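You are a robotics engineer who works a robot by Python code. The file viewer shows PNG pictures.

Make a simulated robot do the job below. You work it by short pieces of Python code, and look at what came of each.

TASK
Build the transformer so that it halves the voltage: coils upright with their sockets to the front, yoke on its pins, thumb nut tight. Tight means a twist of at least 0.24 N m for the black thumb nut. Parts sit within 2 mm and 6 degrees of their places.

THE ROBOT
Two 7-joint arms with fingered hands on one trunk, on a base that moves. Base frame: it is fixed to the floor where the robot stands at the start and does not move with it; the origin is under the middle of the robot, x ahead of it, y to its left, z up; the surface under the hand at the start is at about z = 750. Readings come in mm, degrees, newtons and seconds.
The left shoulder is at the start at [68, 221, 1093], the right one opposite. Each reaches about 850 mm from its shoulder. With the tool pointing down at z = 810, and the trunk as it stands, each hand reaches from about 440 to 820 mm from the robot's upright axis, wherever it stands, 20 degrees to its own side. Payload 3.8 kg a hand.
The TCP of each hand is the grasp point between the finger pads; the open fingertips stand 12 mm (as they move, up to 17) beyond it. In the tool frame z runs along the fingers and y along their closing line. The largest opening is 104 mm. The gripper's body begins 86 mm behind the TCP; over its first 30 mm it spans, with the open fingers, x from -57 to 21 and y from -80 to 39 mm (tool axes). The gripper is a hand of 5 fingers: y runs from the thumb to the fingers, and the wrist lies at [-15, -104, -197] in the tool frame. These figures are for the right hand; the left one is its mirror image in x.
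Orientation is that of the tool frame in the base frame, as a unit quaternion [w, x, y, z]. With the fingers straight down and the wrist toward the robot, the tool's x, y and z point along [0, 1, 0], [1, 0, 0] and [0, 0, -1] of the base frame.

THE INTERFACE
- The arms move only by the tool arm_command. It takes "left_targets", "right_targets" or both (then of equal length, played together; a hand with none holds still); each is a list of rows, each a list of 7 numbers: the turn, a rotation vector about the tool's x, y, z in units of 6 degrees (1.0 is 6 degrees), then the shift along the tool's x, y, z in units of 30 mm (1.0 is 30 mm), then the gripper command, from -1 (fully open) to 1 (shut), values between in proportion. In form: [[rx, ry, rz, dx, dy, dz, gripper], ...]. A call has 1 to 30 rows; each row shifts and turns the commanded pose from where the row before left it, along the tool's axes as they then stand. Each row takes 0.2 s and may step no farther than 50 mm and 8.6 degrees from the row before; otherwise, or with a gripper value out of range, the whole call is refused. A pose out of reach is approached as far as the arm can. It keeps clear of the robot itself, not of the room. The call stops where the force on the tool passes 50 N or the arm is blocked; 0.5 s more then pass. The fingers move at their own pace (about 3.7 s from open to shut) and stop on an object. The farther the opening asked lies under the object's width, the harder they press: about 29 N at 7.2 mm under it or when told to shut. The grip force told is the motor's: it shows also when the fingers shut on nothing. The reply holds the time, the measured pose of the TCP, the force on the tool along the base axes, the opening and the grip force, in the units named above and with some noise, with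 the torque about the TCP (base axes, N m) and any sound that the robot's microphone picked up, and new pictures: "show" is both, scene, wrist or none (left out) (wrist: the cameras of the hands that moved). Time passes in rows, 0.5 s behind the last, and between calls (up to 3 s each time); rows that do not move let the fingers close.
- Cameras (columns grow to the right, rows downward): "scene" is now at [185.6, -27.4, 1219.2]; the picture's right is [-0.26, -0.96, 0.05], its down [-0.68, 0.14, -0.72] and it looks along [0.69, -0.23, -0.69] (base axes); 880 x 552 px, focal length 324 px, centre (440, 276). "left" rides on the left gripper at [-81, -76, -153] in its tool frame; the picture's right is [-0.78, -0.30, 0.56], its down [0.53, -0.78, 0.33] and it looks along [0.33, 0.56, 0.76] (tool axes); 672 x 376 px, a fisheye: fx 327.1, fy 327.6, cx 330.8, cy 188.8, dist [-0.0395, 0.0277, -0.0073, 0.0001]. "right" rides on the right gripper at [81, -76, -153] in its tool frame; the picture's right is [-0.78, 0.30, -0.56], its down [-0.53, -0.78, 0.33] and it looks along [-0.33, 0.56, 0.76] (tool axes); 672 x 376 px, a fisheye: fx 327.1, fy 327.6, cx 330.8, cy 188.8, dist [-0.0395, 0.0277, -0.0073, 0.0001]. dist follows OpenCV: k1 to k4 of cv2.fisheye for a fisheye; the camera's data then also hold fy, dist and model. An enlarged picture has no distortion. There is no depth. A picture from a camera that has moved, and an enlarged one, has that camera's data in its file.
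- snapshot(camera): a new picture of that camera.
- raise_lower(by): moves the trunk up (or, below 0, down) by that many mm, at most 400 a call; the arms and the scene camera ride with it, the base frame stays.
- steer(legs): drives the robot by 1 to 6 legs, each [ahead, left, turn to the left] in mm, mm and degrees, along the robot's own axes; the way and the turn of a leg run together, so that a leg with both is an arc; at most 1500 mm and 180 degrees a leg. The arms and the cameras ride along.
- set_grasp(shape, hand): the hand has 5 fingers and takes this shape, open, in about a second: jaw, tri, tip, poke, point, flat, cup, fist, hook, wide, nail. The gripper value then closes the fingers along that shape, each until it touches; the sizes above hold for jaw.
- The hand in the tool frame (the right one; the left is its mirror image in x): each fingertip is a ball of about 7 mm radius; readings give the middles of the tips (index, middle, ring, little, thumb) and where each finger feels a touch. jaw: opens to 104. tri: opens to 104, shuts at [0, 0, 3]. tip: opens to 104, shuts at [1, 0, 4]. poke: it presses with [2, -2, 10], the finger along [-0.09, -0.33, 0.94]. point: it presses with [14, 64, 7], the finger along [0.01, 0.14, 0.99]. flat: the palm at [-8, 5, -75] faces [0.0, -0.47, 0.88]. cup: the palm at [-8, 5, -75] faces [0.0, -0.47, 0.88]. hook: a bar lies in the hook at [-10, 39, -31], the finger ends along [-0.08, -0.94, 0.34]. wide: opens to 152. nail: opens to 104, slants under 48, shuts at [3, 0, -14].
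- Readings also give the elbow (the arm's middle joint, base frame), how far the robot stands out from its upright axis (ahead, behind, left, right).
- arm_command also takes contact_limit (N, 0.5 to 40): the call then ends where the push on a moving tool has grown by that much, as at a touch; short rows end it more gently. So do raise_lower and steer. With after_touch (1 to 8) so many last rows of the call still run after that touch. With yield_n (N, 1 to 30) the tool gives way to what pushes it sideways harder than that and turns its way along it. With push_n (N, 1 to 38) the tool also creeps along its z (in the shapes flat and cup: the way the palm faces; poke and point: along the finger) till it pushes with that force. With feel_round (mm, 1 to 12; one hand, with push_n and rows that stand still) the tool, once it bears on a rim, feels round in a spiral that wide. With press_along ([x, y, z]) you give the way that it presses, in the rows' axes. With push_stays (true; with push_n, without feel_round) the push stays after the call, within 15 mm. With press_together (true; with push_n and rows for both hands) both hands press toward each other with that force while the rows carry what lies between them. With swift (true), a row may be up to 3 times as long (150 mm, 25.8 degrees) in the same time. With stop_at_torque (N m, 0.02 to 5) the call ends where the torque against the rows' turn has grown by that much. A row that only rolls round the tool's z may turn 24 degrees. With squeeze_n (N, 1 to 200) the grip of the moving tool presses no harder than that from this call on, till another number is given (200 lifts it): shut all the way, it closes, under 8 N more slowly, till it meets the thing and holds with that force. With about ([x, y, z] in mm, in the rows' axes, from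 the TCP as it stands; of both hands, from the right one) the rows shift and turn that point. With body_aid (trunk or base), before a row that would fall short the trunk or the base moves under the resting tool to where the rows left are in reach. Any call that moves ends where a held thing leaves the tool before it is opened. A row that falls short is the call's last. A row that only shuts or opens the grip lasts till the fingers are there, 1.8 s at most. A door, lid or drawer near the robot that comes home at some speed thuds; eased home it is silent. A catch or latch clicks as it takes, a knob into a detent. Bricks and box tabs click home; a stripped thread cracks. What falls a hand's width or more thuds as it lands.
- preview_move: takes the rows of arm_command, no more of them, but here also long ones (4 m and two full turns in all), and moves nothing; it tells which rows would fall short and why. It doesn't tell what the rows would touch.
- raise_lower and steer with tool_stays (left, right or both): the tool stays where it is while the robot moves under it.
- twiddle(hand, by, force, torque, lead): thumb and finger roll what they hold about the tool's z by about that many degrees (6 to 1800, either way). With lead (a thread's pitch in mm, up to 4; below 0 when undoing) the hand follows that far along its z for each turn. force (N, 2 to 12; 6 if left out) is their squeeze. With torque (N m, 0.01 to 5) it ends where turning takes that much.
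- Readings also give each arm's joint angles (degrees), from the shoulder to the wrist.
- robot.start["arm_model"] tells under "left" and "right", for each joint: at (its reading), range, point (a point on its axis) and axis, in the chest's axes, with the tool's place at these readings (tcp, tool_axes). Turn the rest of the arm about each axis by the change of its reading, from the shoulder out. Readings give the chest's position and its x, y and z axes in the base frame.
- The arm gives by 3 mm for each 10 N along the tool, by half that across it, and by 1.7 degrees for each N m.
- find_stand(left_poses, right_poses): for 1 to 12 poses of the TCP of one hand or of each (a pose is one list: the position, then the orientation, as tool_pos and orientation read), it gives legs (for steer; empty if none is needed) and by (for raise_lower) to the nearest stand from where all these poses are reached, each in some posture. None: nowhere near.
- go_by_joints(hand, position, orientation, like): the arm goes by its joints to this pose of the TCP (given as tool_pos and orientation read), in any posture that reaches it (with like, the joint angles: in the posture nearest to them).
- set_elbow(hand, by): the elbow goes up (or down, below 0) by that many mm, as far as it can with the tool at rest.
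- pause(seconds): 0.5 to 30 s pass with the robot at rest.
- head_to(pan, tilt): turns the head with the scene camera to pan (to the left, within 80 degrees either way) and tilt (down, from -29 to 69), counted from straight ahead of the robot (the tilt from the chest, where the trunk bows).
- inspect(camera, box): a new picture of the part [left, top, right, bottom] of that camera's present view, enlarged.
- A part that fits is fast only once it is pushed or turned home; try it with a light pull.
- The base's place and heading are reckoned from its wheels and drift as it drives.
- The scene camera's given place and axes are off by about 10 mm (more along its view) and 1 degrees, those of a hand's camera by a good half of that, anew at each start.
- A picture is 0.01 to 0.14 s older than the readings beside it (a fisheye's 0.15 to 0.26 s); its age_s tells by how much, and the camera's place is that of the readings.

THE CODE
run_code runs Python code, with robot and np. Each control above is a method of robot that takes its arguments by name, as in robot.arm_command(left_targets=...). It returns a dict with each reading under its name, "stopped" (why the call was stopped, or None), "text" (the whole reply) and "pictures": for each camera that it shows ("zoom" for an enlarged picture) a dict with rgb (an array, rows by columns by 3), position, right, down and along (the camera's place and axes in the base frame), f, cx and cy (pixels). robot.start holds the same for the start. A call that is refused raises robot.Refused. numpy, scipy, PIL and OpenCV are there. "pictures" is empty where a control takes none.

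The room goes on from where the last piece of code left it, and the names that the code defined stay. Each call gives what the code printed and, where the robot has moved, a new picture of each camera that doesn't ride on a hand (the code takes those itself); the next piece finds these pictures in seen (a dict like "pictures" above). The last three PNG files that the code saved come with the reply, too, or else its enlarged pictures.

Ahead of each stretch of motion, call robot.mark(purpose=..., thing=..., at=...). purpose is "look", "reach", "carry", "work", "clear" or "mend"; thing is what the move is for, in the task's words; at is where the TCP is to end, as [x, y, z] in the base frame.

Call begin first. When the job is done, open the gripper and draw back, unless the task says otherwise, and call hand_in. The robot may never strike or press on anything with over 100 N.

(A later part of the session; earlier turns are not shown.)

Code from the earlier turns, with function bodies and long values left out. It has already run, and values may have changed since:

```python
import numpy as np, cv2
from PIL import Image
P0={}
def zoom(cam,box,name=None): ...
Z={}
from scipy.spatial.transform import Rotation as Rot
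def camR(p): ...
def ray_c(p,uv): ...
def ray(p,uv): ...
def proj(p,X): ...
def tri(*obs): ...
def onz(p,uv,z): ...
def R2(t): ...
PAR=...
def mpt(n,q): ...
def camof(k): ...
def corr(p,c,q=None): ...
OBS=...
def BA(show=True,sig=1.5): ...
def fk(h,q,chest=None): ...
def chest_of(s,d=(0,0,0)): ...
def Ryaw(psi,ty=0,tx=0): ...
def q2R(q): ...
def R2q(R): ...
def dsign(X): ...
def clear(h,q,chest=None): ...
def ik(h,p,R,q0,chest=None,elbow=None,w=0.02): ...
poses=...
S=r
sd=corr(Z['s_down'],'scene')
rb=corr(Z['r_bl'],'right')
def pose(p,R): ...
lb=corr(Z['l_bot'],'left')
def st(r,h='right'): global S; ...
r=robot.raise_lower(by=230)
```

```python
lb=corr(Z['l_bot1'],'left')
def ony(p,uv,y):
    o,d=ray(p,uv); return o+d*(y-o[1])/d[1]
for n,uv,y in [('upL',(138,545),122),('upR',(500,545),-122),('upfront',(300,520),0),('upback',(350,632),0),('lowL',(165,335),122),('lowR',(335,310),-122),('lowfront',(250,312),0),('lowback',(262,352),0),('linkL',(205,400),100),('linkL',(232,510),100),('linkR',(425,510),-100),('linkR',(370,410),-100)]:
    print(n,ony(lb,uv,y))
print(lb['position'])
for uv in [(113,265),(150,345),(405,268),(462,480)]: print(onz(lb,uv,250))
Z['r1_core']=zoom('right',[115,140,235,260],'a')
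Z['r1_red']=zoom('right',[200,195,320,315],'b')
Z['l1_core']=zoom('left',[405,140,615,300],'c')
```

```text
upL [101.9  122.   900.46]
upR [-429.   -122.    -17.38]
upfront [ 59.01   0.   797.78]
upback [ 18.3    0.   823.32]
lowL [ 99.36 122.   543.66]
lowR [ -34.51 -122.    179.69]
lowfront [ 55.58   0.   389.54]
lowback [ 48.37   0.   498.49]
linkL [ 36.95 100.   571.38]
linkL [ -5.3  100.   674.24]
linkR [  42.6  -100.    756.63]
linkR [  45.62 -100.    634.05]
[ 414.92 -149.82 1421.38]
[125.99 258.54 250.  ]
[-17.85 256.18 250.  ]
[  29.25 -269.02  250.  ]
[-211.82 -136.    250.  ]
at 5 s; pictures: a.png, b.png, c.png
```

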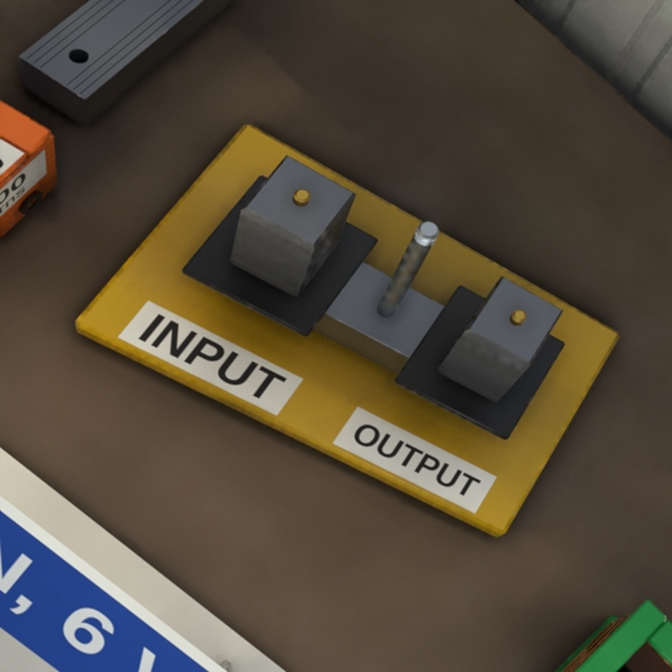

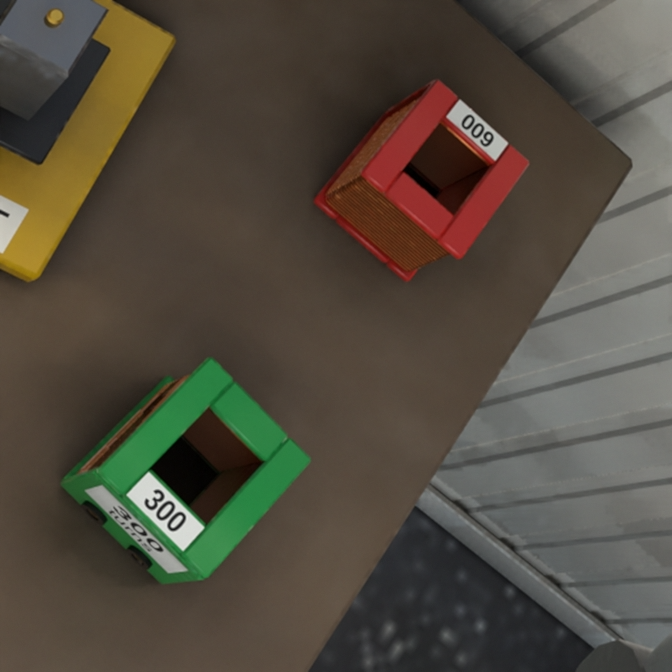

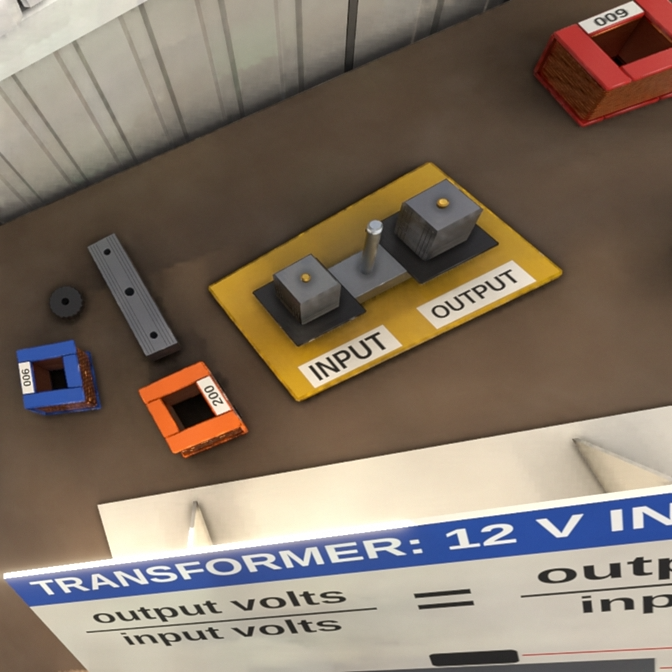

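```python
def add(k,**o):
    global OBS
    OBS=[x for x in OBS if not(x[0]==k and x[1] in o)]+[(k,n,uv) for n,uv in o.items()]
add('r1_core',pinI=(301,195),pinO=(518,316),rod=(429,229),plateFL=(76,321),plateFR=(502,534),plateBL=(246,123),plateBR=(620,337),I_BL=(286,155),I_BR=(355,194),I_FR=(317,245),I_FL=(247,206),O_BL=(501,277),O_BR=(562,310),O_FR=(529,362),O_FL=(467,328),padI_FL=(183,269),padI_FR=(308,336),padO_FL=(396,379),padO_FR=(507,438),yk2=(78,56),yk_FR=(85,98),yk_FL=(19,56))
add('r1_red',red_BL=(439,79),red_BR=(530,161),red_FR=(461,260),red_FL=(364,176),redb_FL=(315,202),redb_FR=(408,281),grn_BL=(211,358),grn_BR=(311,459),grn_FR=(205,580),grn_FL=(99,472),tab=(633,162),redh_BL=(441,123),redh_BR=(490,167),redh_FR=(453,215),redh_FL=(403,171),grnh_BL=(210,407),grnh_BR=(263,461),pinO=(55,15))
add('l1_core',pinI=(305,277),pinO=(443,201),rod=(375,226),plateFL=(299,399),plateFR=(564,270),plateBL=(208,288),plateBR=(430,162),I_BL=(273,275),I_BR=(310,254),I_FR=(340,282),I_FL=(301,304),O_BL=(401,205),O_BR=(447,179),O_FR=(483,208),O_FL=(437,233),nut=(65,301),yk1=(107,252),yk0=(129,291),yk2=(153,335),s1=(4,578),red_BL=(555,32),red_FL=(606,90))
add('l_bot1',s1=(26,126),s3=(119,223))
add('r_1',s1=(10.5,96),s2=(194,313))
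BA()
lb=corr(Z['l_bot1'],'left')
for z in (800,850,900,950): print(z,onz(lb,(138,545),z),onz(lb,(480,530),z),onz(lb,(300,520),z))
for z in (400,450,500,550): print(z,onz(lb,(165,335),z),onz(lb,(335,310),z),onz(lb,(250,312),z))
r1=corr(Z['r_1'],'right');r0=corr(P0['right'],'right');l1=corr(Z['l_1'],'left')
print('wall',tri((r1,(298,127)),(r0,(374,59)),(l1,(537,43))))
```

```text
rms 1.1400959433896563
cx=549.1(3.8)  cy=-284.0(3.6)  cth=0.8(0.4)  hs=47.9(0.2)  lw=14.3(0.1)  zt=861.2(3.4)  zp=867.2(3.5)  zr=900.4(3.5)  zpad=796.3(3.5)  pw=27.4(0.2)  zpl=764.7(3.7)  pb=99.3(0.4)  pf=59.3(0.5)  pk=57.5(0.8)  rx=600.9(4.2)  ry=-505.3(3.8)  rth=-11.5(0.5)  cw=28.5(0.1)  zc=810.6(3.5)  gx=447.1(4.1)  gy=-469.6(3.4)  gth=-17.7(0.5)  ch=14.7(0.2)  yx=633.3(3.9)  yy=-123.2(3.9)  yth=-4.7(0.5)  yl=62.4(0.4)  yw=14.5(0.2)  zy=783.4(3.6)  nx=662.5(4.3)  ny=-63.6(4.1)  zn=770.7(4.3)  s1x=438.1(4.2)  s1y=19.0(3.6)  s2x=345.3(3.8)  s2y=-391.5(3.4)  zs=1017.8(3.6)  tx=680.2(4.8)  ty=-608.7(4.3)  ztab=753.8(3.5)  s3x=289.9(4.3)  s3y=52.9(3.5)  left0=-0.9(3.2)  left1=4.6(3.9)  left2=1.4(3.5)  left3=-0.0(0.2)  left4=-0.0(0.1)  left5=0.9(0.3)  right0=0.7(3.4)  right1=-0.6(3.1)  right2=3.9(3.8)  right3=-0.6(0.2)  right4=-0.5(0.1)  right5=-0.3(0.3)  scene0=9.3(3.9)  scene1=-6.4(4.0)  scene2=-15.4(4.1)  scene3=1.1(0.2)  scene4=0.7(0.3)  scene5=-1.0(0.3)
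('r_red', 'redh_BL', (454, 112)) [ 3.69 -2.54]
('r1_core', 'I_FR', (317, 245)) [-4.31  0.45]
('r1_core', 'I_FL', (247, 206)) [-3.69  1.72]
('l1_core', 'O_BL', (401, 205)) [ 2.68 -3.56]
800 [ 40.1 176.4 800. ] [  55.29 -129.34  800.  ] [ 58.47   1.56 800.  ]
850 [ 70.16 150.2  850.  ] [  84.13 -130.9   850.  ] [ 87.05 -10.55 850.  ]
900 [100.22 123.99 900.  ] [ 112.96 -132.46  900.  ] [115.63 -22.67 900.  ]
950 [130.28  97.78 950.  ] [ 141.8  -134.02  950.  ] [144.21 -34.78 950.  ]
400 [ 45.71 168.79 400.  ] [  42.59 -124.45  400.  ] [ 56.85   0.84 400.  ]
450 [ 63.71 153.23 450.  ] [  60.74 -125.64  450.  ] [ 74.31  -6.48 450.  ]
500 [ 81.71 137.67 500.  ] [  78.89 -126.83  500.  ] [ 91.76 -13.81 500.  ]
550 [ 99.7  122.11 550.  ] [  97.05 -128.01  550.  ] [109.21 -21.14 550.  ]
wall (array([ 739.72, -414.52,  967.32]), [0.5, 2.0, 1.5])
at 5 s; pictures: none, as the robot has not moved
```

```python
sc=corr(P0['scene'],'scene')
print('sash',tri((r1,(247,46.5)),(l1,(411.5,75)),(sc,(427,129))))
print('sash2',tri((r1,(263,28)),(l1,(437,30)),(sc,(467,88))))
print('glass',tri((r1,(334,13)),(l1,(474,11)),(sc,(507,86))))
s1=mpt('s1',PAR);s2=mpt('s2',PAR);s3=mpt('s3',PAR)
nT=np.array([0.982,-0.187]);vT=np.array([0.187,0.982])
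def chest_at(x,y,h,dz=0):
    Rz=Rot.from_euler('z',h,degrees=True).as_matrix();return np.array([x,y,dz])+Rz@np.array([-27.6,0,1337]),Rz
def swivel_scan(ch,p,R):
    sh=ch[0]+ch[1]@np.array([39.7,-221,0]);w=np.array(p)+R@[-15,-104.5,-197.2];d=np.linalg.norm(w-sh);u=(w-sh)/d
    a=(293.5**2-329.2**2+d*d)/(2*d);rr=np.sqrt(max(293.5**2-a*a,0));up=np.array([0,0,1.])-u*u[2];up/=np.linalg.norm(up);rt=np.cross(u,up)
    out=[]
    for s in (30,60,90,120,150):
        e=sh+a*u+rr*(np.cos(np.radians(s))*up+np.sin(np.radians(s))*rt)
        out.append(round(min(dsign(np.linspace(sh,e,20)).min()-55,dsign(np.linspace(e,w,20)).min()-45)))
    return round(d),out
poses=[('redpick',(601,-505,795),-12),('m',(590,-420,930),45),('m',(570,-330,950),90),('m',(560,-280,950),135),('redplace',(549,-236,838),181),('grnpick',(447,-470,795),162),('grnplace',(549,-332,838),181),('yokepick',(633,-123,768),85),('yokeplace',(549,-284,878),181),('nutpick',(662,-64,763),70),('nut',(549,-284,900),100)]
q0=np.array(S['right_joint angles'])
for h,v in [(20,-100),(35,-60),(35,-110),(50,-60),(50,-110)]:
    a=np.radians(h+10.7);f=236-15-(120*np.cos(a)+128*np.sin(a));xy=f*nT+v*vT;ch=chest_at(*xy,h)
    print('h',h,xy,'sh',ch[0]+ch[1]@np.array([39.7,-221,0]),'leg',np.linalg.norm(xy-[190,-482]))
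    q=q0.copy()
    for n,p,y in poses:
        q,e=ik('right',np.array(p),Ryaw(y),q,ch,elbow=np.array([350,-750,1400.]))
        print('  ',n,swivel_scan(ch,p,Ryaw(y)),q.round(),round(e,1))
```

```text
sash (array([ 820.29, -206.25, 1001.69]), [29.6, 19.8, 17.4])
sash2 (array([ 759.38, -249.6 , 1102.61]), [2.7, 1.1, 2.7])
glass (array([ 773.27, -322.01, 1129.37]), [58.4, 36.9, 23.5])
h 20 [  32.82 -108.01] sh [ 119.78 -311.55 1337.  ] leg 405.67438851797266
   redpick (543, [116, 108, 92, 65, 29]) [  61.   69. -120.   70.   13.  -17.  114.] 0.0
   m (497, [194, 189, 170, 132, 78]) [ 108.   82. -147.   85.  -40.   23.  118.] 0.0
   m (517, [224, 210, 178, 127, 67]) [  90.   72. -124.   79.  -37.   50.   87.] 0.0
   m (559, [242, 223, 180, 120, 67]) [  79.   55. -107.   63.  -48.   78.   61.] 0.1
   redplace (620, [125, 119, 110, 99, 89]) [  63.   21. -101.   23.  -68.   93.   18.] 0.4
   grnpick (580, [128, 116, 94, 63, 25]) [  57.   60. -111.   54.  -54.   75.   17.] 0.1
   grnplace (613, [148, 136, 117, 95, 78]) [  63.   34. -103.   32.  -68.   92.   13.] 0.2
   yokepick (644, [65, 65, 65, 65, 65]) [ 53.  14. -83.  11. -48.  47.  81.] 14.6
   yokeplace (596, [183, 169, 140, 101, 73]) [  68.   37. -103.   45.  -68.   93.   23.] 0.1
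   nutpick (659, [58, 58, 58, 58, 58]) [ 54.   9. -89.  11. -45.  31.  97.] 26.9
   nut (526, [188, 173, 138, 88, 37]) [  77.   64. -114.   76.  -39.   49.   81.] 0.0
h 35 [ 33.54 -67.44] sh [ 170.21 -241.54 1337.  ] leg 443.0985246774243
   redpick (539, [111, 97, 73, 39, -3]) [-39.  79. -21.  71.  -9. -11. 129.] 0.0
   m (490, [194, 184, 158, 112, 53]) [  66.  107. -112.   87.  -21.   25.   95.] 0.0
   m (495, [226, 209, 170, 109, 49]) [  76.  100. -111.   86.  -38.   52.   80.] 0.0
   m (521, [252, 231, 179, 103, 46]) [ 47.  84. -75.  78. -52.  77.  59.] 0.0
   redplace (570, [180, 164, 126, 71, 33]) [ 50.  58. -84.  59. -74.  87.  28.] 0.1
   grnpick (570, [130, 110, 80, 40, 0]) [ -3.  76. -50.  59. -59.  74.  12.] 0.1
   grnplace (574, [187, 164, 123, 72, 37]) [ 43.  66. -80.  57. -74.  87.  17.] 0.1
   yokepick (598, [127, 112, 83, 49, 21]) [ 43.  48. -82.  43. -38.  39.  84.] 0.1
   yokeplace (550, [209, 190, 146, 79, 37]) [ 50.  68. -82.  67. -73.  90.  27.] 0.1
   nutpick (607, [110, 100, 78, 51, 28]) [ 46.  39. -84.  37. -42.  29. 101.] 0.2
   nut (497, [192, 174, 132, 74, 27]) [ 105.   91. -147.   85.  -35.   48.   72.] 0.0
h 35 [  24.19 -116.54] sh [ 160.86 -290.64 1337.  ] leg 401.31146640896014
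   redpick (523, [120, 110, 90, 59, 16]) [-23.  81. -35.  77.   1. -18. 121.] 0.0
   m (473, [195, 190, 169, 126, 65]) [  60.  104. -105.   92.  -29.   19.  106.] 0.0
   m (486, [228, 214, 180, 122, 53]) [  68.   95. -103.   88.  -40.   48.   87.] 0.0
   m (522, [254, 236, 187, 112, 44]) [ 65.  79. -93.  77. -51.  75.  64.] 0.0
   redplace (582, [176, 162, 129, 78, 42]) [ 55.  51. -88.  53. -71.  88.  30.] 0.1
   grnpick (557, [141, 125, 98, 58, 12]) [ 11.  77. -63.  64. -59.  71.  19.] 0.0
   grnplace (578, [187, 167, 128, 75, 40]) [ 50.  61. -86.  55. -72.  87.  21.] 0.1
   yokepick (609, [116, 105, 84, 58, 36]) [ 48.  40. -87.  35. -37.  40.  86.] 0.2
   yokeplace (558, [208, 192, 151, 83, 39]) [ 57.  62. -89.  64. -71.  89.  30.] 0.1
   nutpick (622, [75, 73, 69, 64, 60]) [ 50.  26. -88.  18. -36.  34.  97.] 0.5
   nut (494, [194, 179, 142, 84, 26]) [ 25.  86. -63.  86. -43.  46.  82.] 0.0
h 50 [ 38.52 -68.39] sh [ 215.59 -201.18 1337.  ] leg 440.4758784627007
   redpick (534, [110, 91, 61, 21, -22]) [  60.   95. -147.   80.  -24.  -23.  172.] 27.0
   m (483, [193, 182, 150, 98, 41]) [  76.  129. -126.   89.  -17.   28.   86.] 0.0
   m (476, [228, 209, 165, 100, 42]) [  82.  124. -120.   91.  -39.   53.   76.] 0.0
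   m (490, [258, 236, 178, 93, 34]) [  96.  111. -125.   87.  -55.   76.   58.] 0.0
   redplace (532, [197, 179, 133, 59, 14]) [ -7.  72. -25.  74. -78.  85.  31.] 0.1
   grnpick (560, [133, 109, 72, 28, -5]) [-62.  63.   9.  63. -63.  72.   8.] 0.1
   grnplace (544, [204, 176, 125, 62, 19]) [-32.  72.  -3.  69. -78.  85.  19.] 0.1
   yokepick (564, [157, 135, 93, 39, -2]) [  3.  64. -39.  61. -45.  34.  87.] 0.1
   yokeplace (514, [220, 201, 149, 69, 23]) [-39.  75.   7.  80. -77.  88.  28.] 0.1
   nutpick (569, [148, 132, 94, 42, 0]) [ 15.  59. -49.  59. -56.  23. 111.] 0.1
   nut (475, [194, 175, 129, 67, 22]) [  92.  118. -133.   92.  -43.   50.   72.] 0.0
h 50 [  29.17 -117.49] sh [ 206.24 -250.28 1337.  ] leg 398.41384264039806
   redpick (514, [120, 105, 79, 41, -7]) [  63.   94. -147.   83.  -24.  -26.  172.] 12.3
   m (460, [195, 188, 161, 111, 47]) [  75.  127. -124.   96.  -23.   21.   95.] 0.0
   m (462, [229, 215, 175, 110, 39]) [  82.  120. -119.   95.  -42.   48.   83.] 0.0
   m (487, [260, 242, 187, 100, 29]) [ 101.  106. -129.   88.  -54.   73.   63.] 0.0
   redplace (540, [197, 183, 140, 64, 16]) [ 13.  70. -45.  71. -76.  85.  35.] 0.1
   grnpick (542, [145, 124, 89, 43, -8]) [-62.  66.   9.  70. -63.  70.  16.] 0.0
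   grnplace (543, [207, 183, 133, 62, 20]) [-15.  74. -20.  70. -76.  85.  24.] 0.1
   yokepick (571, [156, 139, 100, 45, 5]) [ 16.  61. -52.  58. -47.  32.  92.] 0.1
   yokeplace (518, [222, 206, 156, 72, 19]) [-14.  77. -17.  78. -75.  87.  33.] 0.1
   nutpick (581, [143, 131, 99, 49, 11]) [ 27.  55. -60.  53. -58.  22. 116.] 0.1
   nut (465, [196, 181, 138, 75, 20]) [  95.  113. -134.   94.  -46.   46.   79.] 0.0
at 5 s; pictures: none, as the robot has not moved
```

```python
robot.mark(purpose='reach',thing='600-turn coil, over the card',at=[610,-153,1298])
r=robot.steer(legs=[[14,-115,40]]);st(r);st(r,'left')
r=robot.head_to(pan=-62,tilt=45);st(r)
for c,n in [('left','a'),('right','b')]:
    p=robot.snapshot(camera=c)['pictures'][c];Z[c[0]+'_2']=p
    Image.fromarray(p['rgb']).resize((1344,752),Image.LANCZOS).save(n+'.png')
```

```text
t 9.5 stop stopped in leg 1: the robot was blocked (the scanner: something stands in the base's way); the commanded pose is now the measured one | pos [488.1, -328.1, 1298.6] yaw 14.4 z [-0.  0. -1.] F [0.2, 0.0, -0.1] M [0.0, -0.02, -0.02] w 103.8 0.0
  q [46.9, 102.8, -23.1, 117.5, 95.5, -72.6, 23.0] elbow [129.3, -532.8, 1392.6] chest [-16.5, -46.0, 1336.3] [0.9692, 0.2463, -0.0078] base [12.7, -38.2, 14.5]
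  clr {'up': 368, 'fore': 393, 'wr': 371, 'hand': 350, 'cam': 405, 'fing': 318, 'th': 274}
  * stops so far 1
  * stopped in leg 1 the robot was blocked (the scanner: something stands in the base's way); the commanded pose is now the measured one
t 9.5 stop stopped in leg 1: the robot was blocked (the scanner: something stands in the base's way); the commanded pose is now the measured one | pos [505.1, 12.5, 1271.1] yaw 14.2 z [-0.  0. -1.] F [0.0, 0.3, -0.3] M [-0.01, -0.01, -0.01] w 103.8 0.0
  q [73.3, -2.0, -48.2, 88.7, 27.1, -113.2, 54.2] elbow [250.4, 217.6, 1270.6] chest [-16.5, -46.0, 1336.3] [0.9692, 0.2463, -0.0078] base [12.7, -38.2, 14.5]
  clr {'up': 316, 'fore': 321, 'wr': 335, 'hand': 302, 'cam': 379, 'fing': 269, 'th': 238}
  * stops so far 1
  * stopped in leg 1 the robot was blocked (the scanner: something stands in the base's way); the commanded pose is now the measured one
t 11.1 stop None | pos [488.1, -328.1, 1298.6] yaw 14.4 z [-0.  0. -1.] F [-0.3, -0.2, -0.6] M [0.0, -0.03, -0.04] w 103.8 0.0
  q [46.9, 102.8, -23.1, 117.5, 95.5, -72.6, 23.0] elbow [129.3, -532.8, 1392.6] chest [-16.5, -46.1, 1336.3] [0.9692, 0.2463, -0.0078] base [12.7, -38.2, 14.5]
  clr {'up': 368, 'fore': 393, 'wr': 371, 'hand': 350, 'cam': 405, 'fing': 318, 'th': 274}
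  * stops so far 1
at 11 s; pictures: scene, a.png, b.png
```

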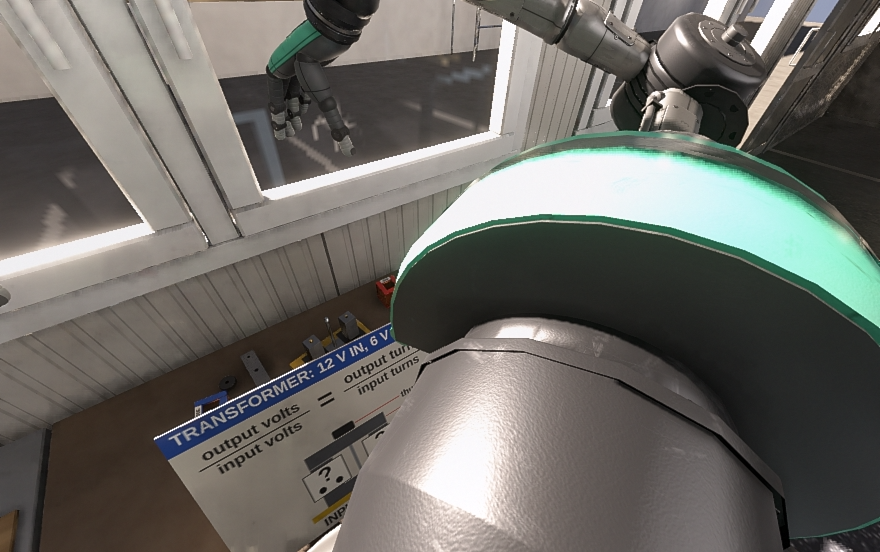

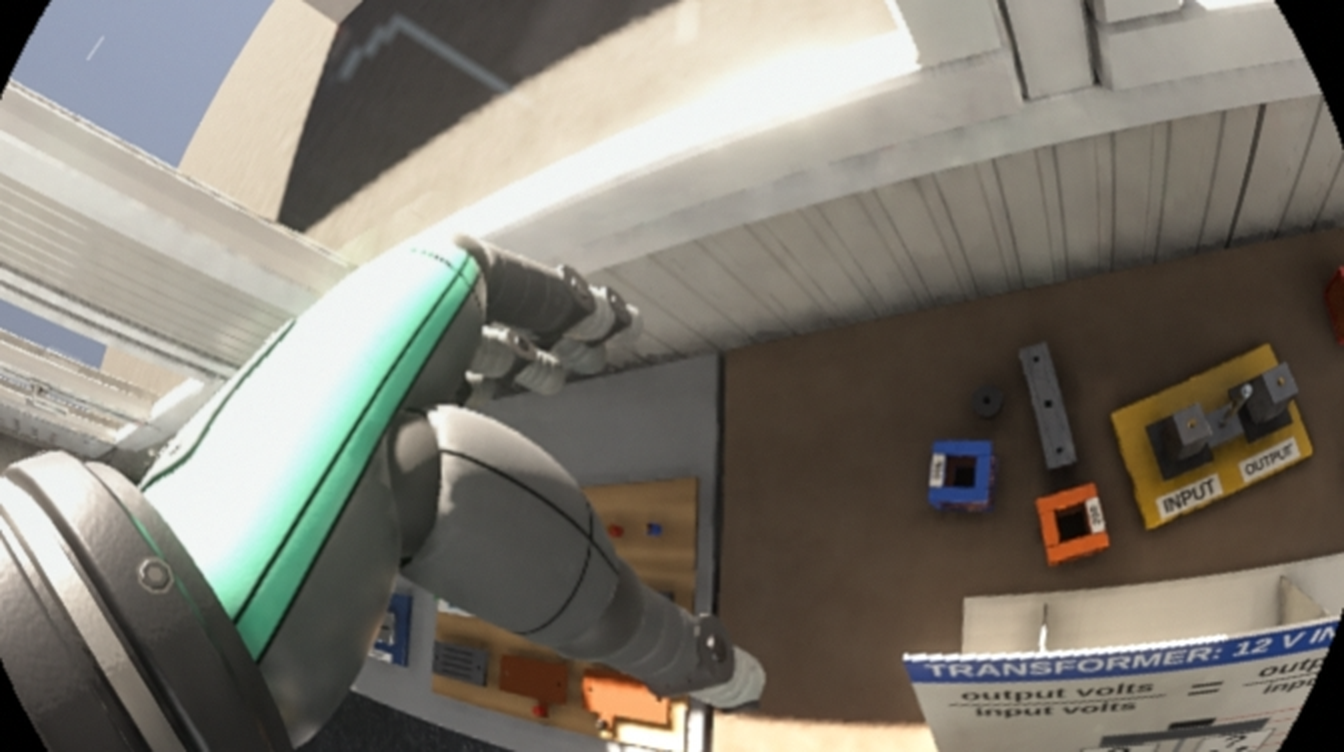

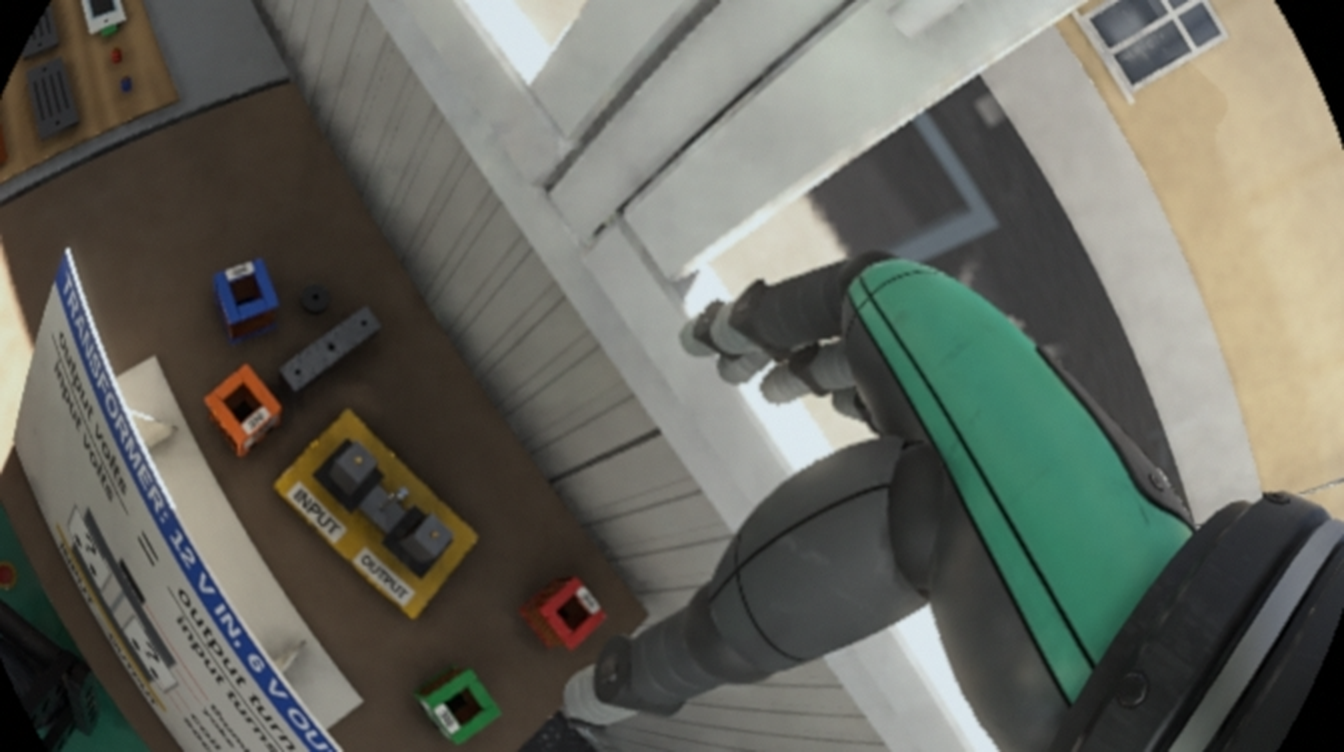

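```python
Z['l_bot2']=zoom('left',[420,250,672,376],'a')
Z['r_bot2']=zoom('right',[0,200,110,376],'b')
print(r['text'])
```

```text
time: 11.1
left_tool_pos: [505.1, 12.4, 1271.2]
left_orientation: [-0.001, 0.614, 0.789, 0.0]
left_contact_force: [0.0, 0.8, 0.3]
left_moment: [-0.04, 0.0, 0.01]
left_gripper_width: 103.8
left_finger_force: 0.1
left_shape: jaw
left_fingertips: [[-5.4, 58.0, 2.6], [10.8, 59.1, 3.4], [27.7, 60.2, -0.2], [42.8, 57.3, -19.0], [-0.1, -59.1, 2.1]]
left_joint angles: [73.3, -2.0, -48.2, 88.7, 27.1, -113.2, 54.2]
left_elbow: [250.4, 217.6, 1270.6]
right_tool_pos: [488.1, -328.1, 1298.6]
right_orientation: [-0.002, 0.613, 0.79, -0.001]
right_contact_force: [-0.3, -0.2, -0.6]
right_moment: [0.0, -0.03, -0.04]
right_gripper_width: 103.8
right_finger_force: 0.0
right_shape: jaw
right_fingertips: [[6.7, 58.0, 3.0], [-10.8, 59.5, 4.5], [-28.1, 58.7, 0.8], [-43.2, 56.6, -19.3], [0.4, -59.4, 0.9]]
right_joint angles: [46.9, 102.8, -23.1, 117.5, 95.5, -72.6, 23.0]
right_elbow: [129.3, -532.8, 1392.6]
trunk travel left (down, up): [-406.0, 50.0]
robot x, y, heading: [12.7, -38.2, 14.5]
stands out: [568.0, 349.0, 320.0, 578.0]
chest position: [-16.5, -46.1, 1336.3]
chest axes: [[0.9692, 0.2463, -0.0078], [-0.2463, 0.9692, 0.0002], [0.0076, 0.0018, 1.0]]
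head pan, tilt: [-62.1, 44.9]
stops so far: 1
at 11 s; pictures: a.png, b.png
```

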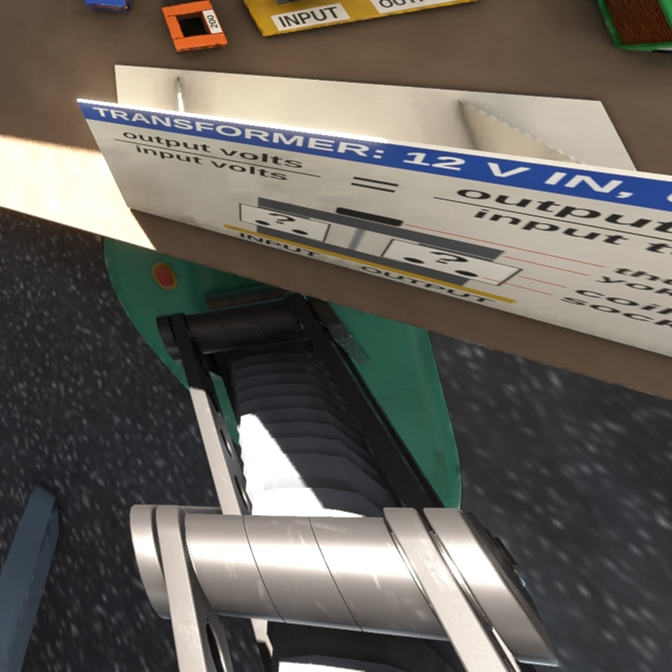

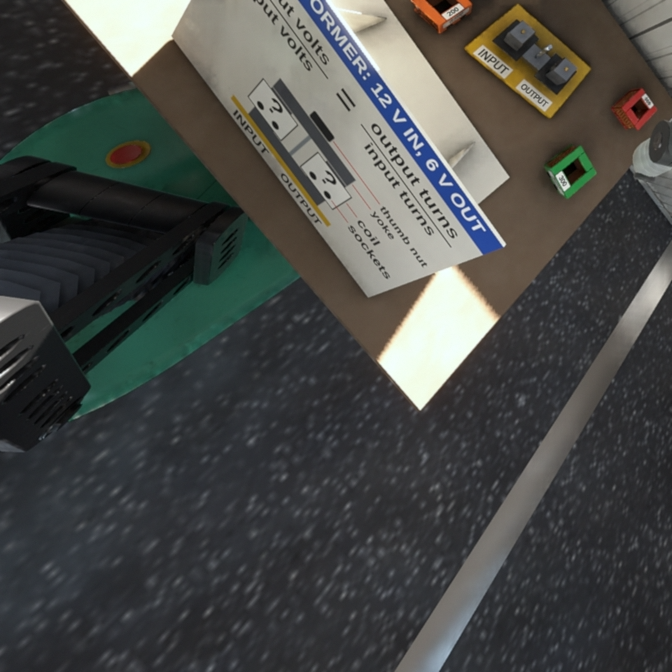

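```python
def bright(a,g=0.45): return (255*(a/255.)**g).astype(np.uint8)
Image.fromarray(bright(Z['s_dn2']['rgb'][120:380])).resize((1760,520),Image.LANCZOS).save('a.png')
Image.fromarray(bright(Z['s_down']['rgb'][230:470])).resize((1760,480),Image.LANCZOS).save('b.png')
print(tri((corr(Z['l_bot1'],'left'),(140,615)),(corr(Z['l_bot2'],'left'),(42,490))))
rb=corr(Z['r_bot2'],'right')
for uv in [(297,278),(220,338),(150,385),(80,415),(135,90),(80,103),(30,130)]:
    X=onz(rb,uv,230);print(X,R2(-14.5)@(X[:2]-[12.7,-38.2]))
sd=corr(Z['s_dn2'],'scene')
for uv in [(240,298),(330,268),(400,253),(440,250),(490,260)]: print(onz(sd,uv,230))
Z['s_2']=zoom('scene',[0,330,360,552],'c')
```

```text
(array([-498.14,  620.5 ,   59.85]), [1.1, 1.1])
[   5.33 -276.68  230.  ] [ -66.84 -229.04]
[-104.78 -256.95  230.  ] [-168.51 -182.37]
[-180.86 -232.26  230.  ] [-235.98 -139.41]
[-232.44 -190.17  230.  ] [-275.38  -85.75]
[104.95 234.95 230.  ] [157.7  241.36]
[ 51.81 262.48 230.  ] [113.15 281.31]
[ -6.48 260.6  230.  ] [ 56.25 294.08]
[219.21 141.77 230.  ]
[230.66  12.83 230.  ]
[228.29 -87.82 230.  ]
[ 219.16 -144.4   230.  ]
[ 188.54 -210.79  230.  ]
at 11 s; pictures: a.png, b.png, c.png
```

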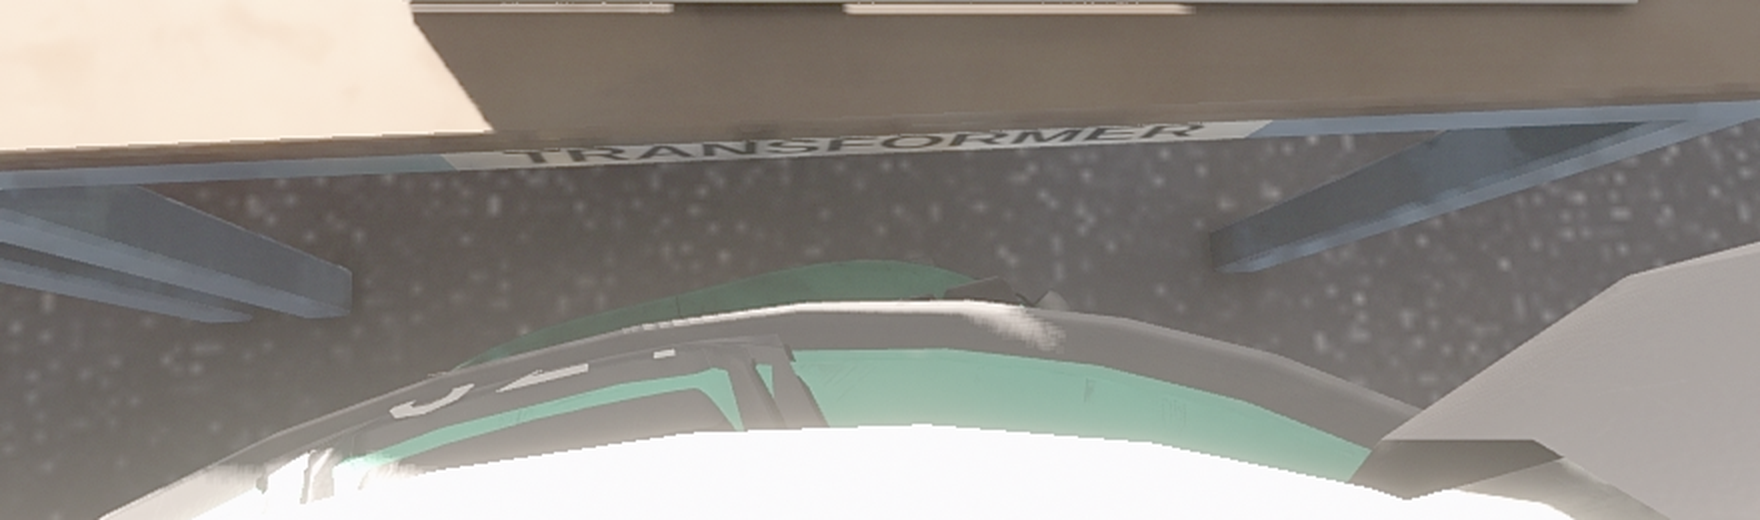

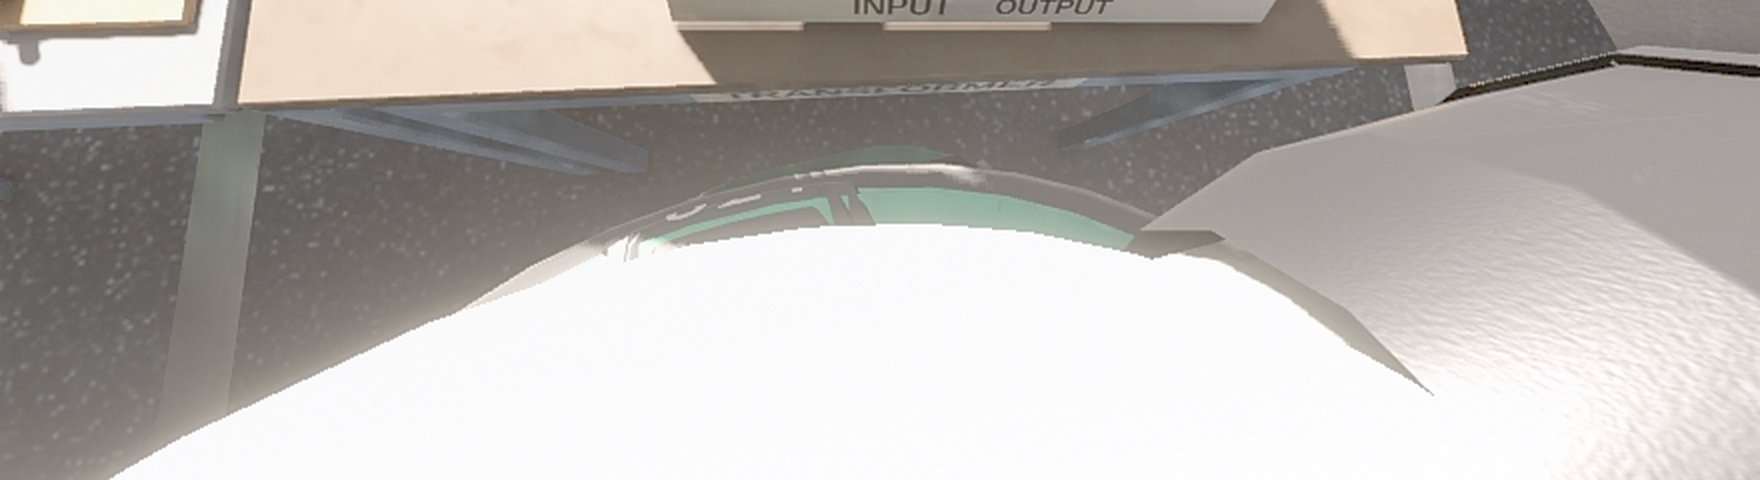

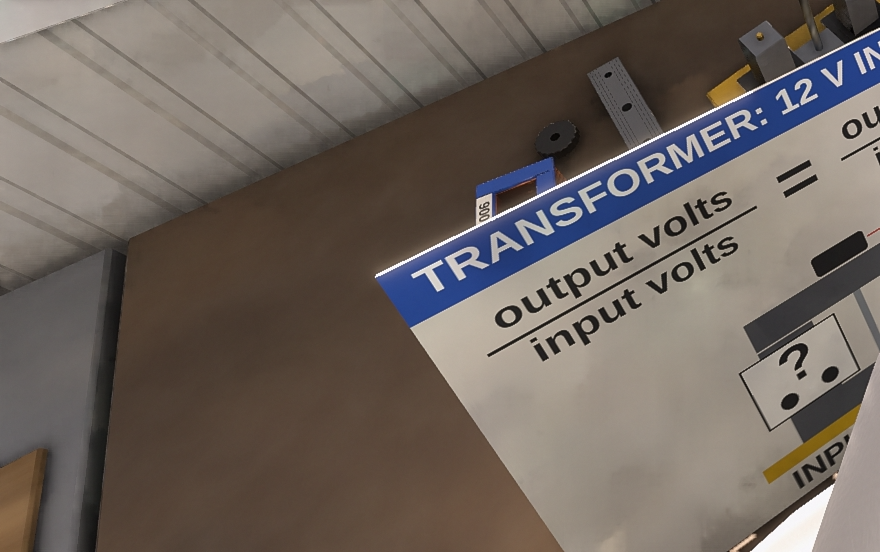

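```python
robot.mark(purpose='reach',thing='600-turn coil, over the card',at=[620,-180,1298])
r=robot.steer(legs=[[55,-34,17.5]]);st(r);st(r,'left')
for c,n in [('right','b')]:
    p=robot.snapshot(camera=c)['pictures'][c];Z[c[0]+'_3']=p
    Image.fromarray(p['rgb']).resize((1344,752),Image.LANCZOS).save(n+'.png')
Z['l_bot3']=zoom('left',[420,250,672,376],'a')
```

```text
t 12.8 stop stopped in leg 1: the robot was blocked (the scanner: something stands in the base's way); the commanded pose is now the measured one | pos [488.1, -328.1, 1298.6] yaw 14.4 z [-0.  0. -1.] F [0.6, 0.7, 0.1] M [-0.03, -0.05, 0.01] w 103.8 0.0
  q [46.9, 102.8, -23.1, 117.5, 95.5, -72.6, 23.0] elbow [129.3, -532.8, 1392.6] chest [-16.5, -46.0, 1336.3] [0.9692, 0.2463, -0.0078] base [12.7, -38.2, 14.5]
  clr {'up': 368, 'fore': 393, 'wr': 371, 'hand': 350, 'cam': 405, 'fing': 318, 'th': 274}
  * stops so far 2
  * stopped in leg 1 the robot was blocked (the scanner: something stands in the base's way); the commanded pose is now the measured one
t 12.8 stop stopped in leg 1: the robot was blocked (the scanner: something stands in the base's way); the commanded pose is now the measured one | pos [505.1, 12.5, 1271.1] yaw 14.2 z [-0.  0. -1.] F [0.3, -0.1, -0.2] M [0.0, 0.02, 0.0] w 103.8 0.1
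  q [73.3, -2.0, -48.2, 88.7, 27.1, -113.2, 54.2] elbow [250.4, 217.6, 1270.6] chest [-16.5, -46.0, 1336.3] [0.9692, 0.2463, -0.0078] base [12.7, -38.2, 14.5]
  clr {'up': 316, 'fore': 321, 'wr': 335, 'hand': 302, 'cam': 379, 'fing': 269, 'th': 238}
  * stops so far 2
  * stopped in leg 1 the robot was blocked (the scanner: something stands in the base's way); the commanded pose is now the measured one
at 13 s; pictures: scene, b.png, a.png
```

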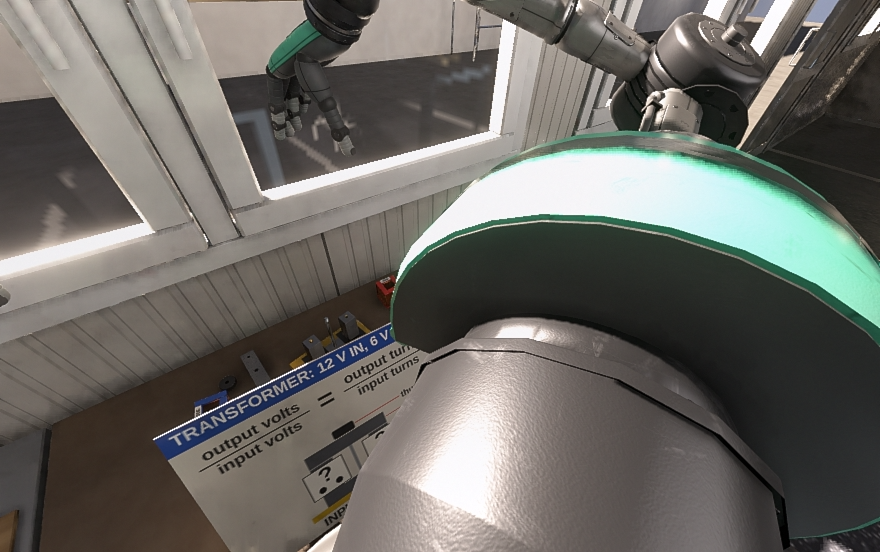

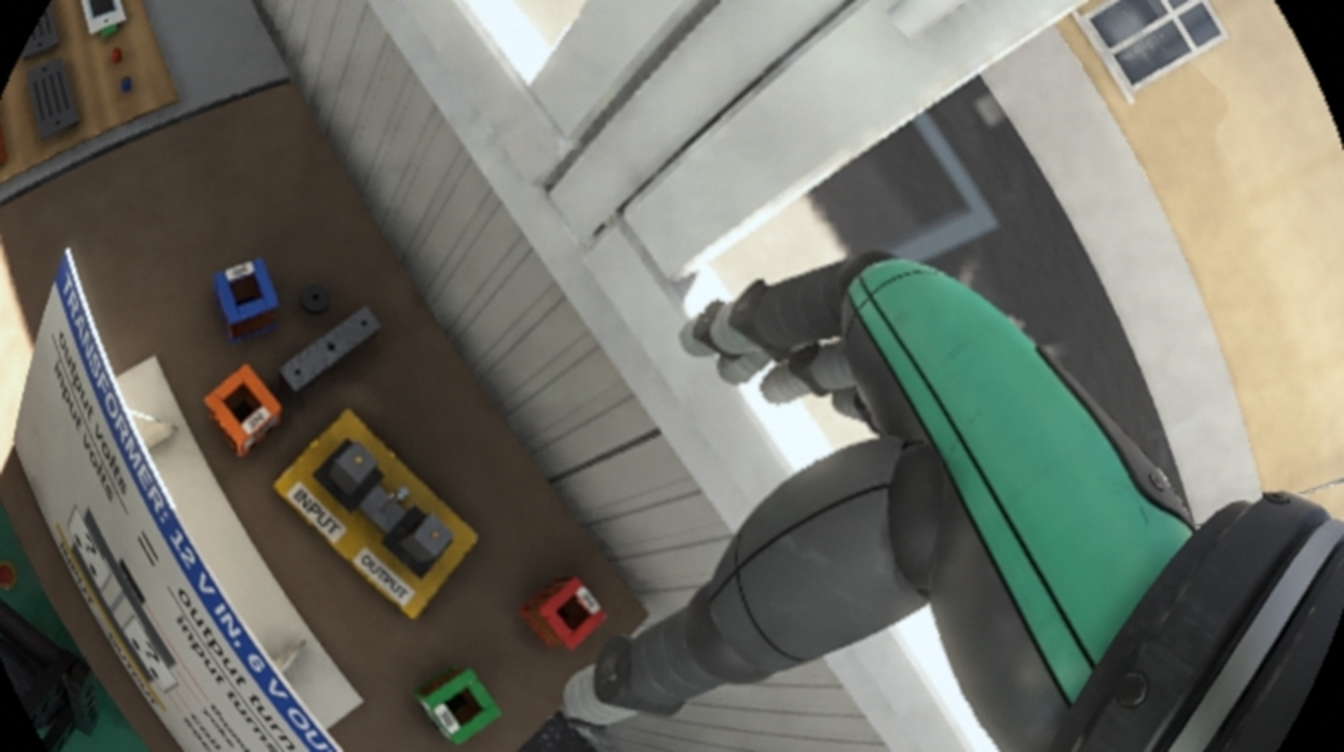

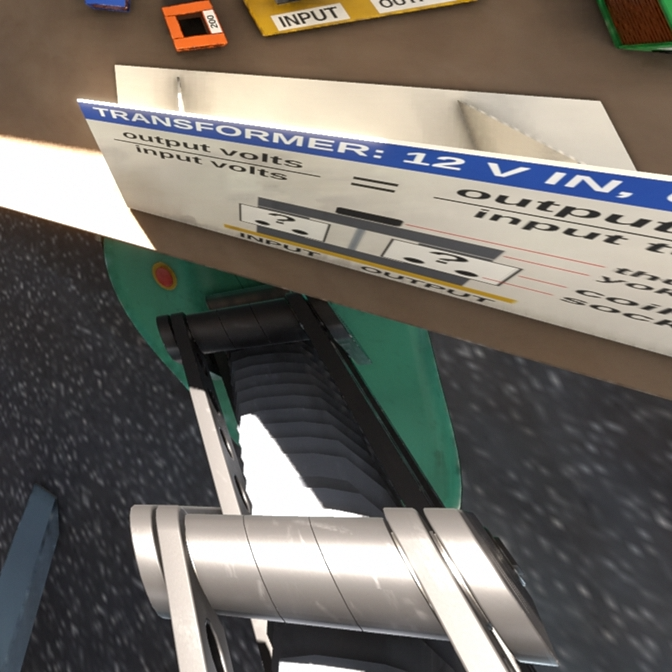

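```python
OLD={o[0] for o in OBS}
robot.mark(purpose='reach',thing='600-turn coil',at=[488,-328,1213])
r=robot.raise_lower(by=-85);st(r)
r=robot.head_to(pan=-36,tilt=40)
r=robot.set_grasp(shape='tri',hand='right');st(r);print(r['right_fingertips'],r['trunk travel left (down, up)'])
def zat(cam,X,half,key,name):
    p=robot.snapshot(camera=cam)['pictures'][cam];u,v=proj(corr(p,cam),X);H,W=p['rgb'].shape[:2]
    u=np.clip(u,half,W-half);v=np.clip(v,half,H-half)
    Z[key]=zoom(cam,[u-half,v-half,u+half,v+half],name);return Z[key]
zat('right',(549,-284,820),62,'r4_core','a')
zat('right',(540,-490,800),62,'r4_red','b')
Z['r_bot4']=zoom('right',[0,200,110,376],'c')
```

```text
t 14.4 stop None | pos [488.3, -328.1, 1215.6] yaw 14.4 z [-0.  0. -1.] F [-0.3, -0.1, -0.9] M [0.04, -0.02, 0.0] w 103.8 0.0
  q [51.4, 106.3, -25.2, 119.0, 98.3, -71.2, 22.5] elbow [124.3, -533.2, 1315.0] chest [-6.0, -43.4, 1251.2] [0.968, 0.246, -0.0494] base [12.7, -38.2, 14.5]
  clr {'up': 301, 'fore': 318, 'wr': 291, 'hand': 275, 'cam': 323, 'fing': 252, 'th': 195}
  * stops so far 2
t 16.6 stop None | pos [489.0, -327.4, 1213.7] yaw 14.4 z [-0.01  0.   -1.  ] F [0.6, -0.1, 0.3] M [-0.01, 0.0, 0.01] w 102.4 0.0
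  q [51.5, 106.5, -25.5, 119.2, 98.3, -71.0, 22.5] elbow [123.9, -532.0, 1317.9] chest [-6.1, -43.5, 1251.4] [0.968, 0.246, -0.0494] base [12.7, -38.2, 14.5]
  clr {'up': 302, 'fore': 318, 'wr': 290, 'hand': 274, 'cam': 322, 'fing': 250, 'th': 194}
  * stops so far 2
[[8.1, 58.5, 3.2], [-8.7, 59.6, 3.7], [-25.1, -6.7, -52.1], [-36.9, -9.6, -56.4], [0.4, -59.4, 0.9]] [-321.0, 135.0]
at 17 s; pictures: scene, a.png, b.png, c.png
```

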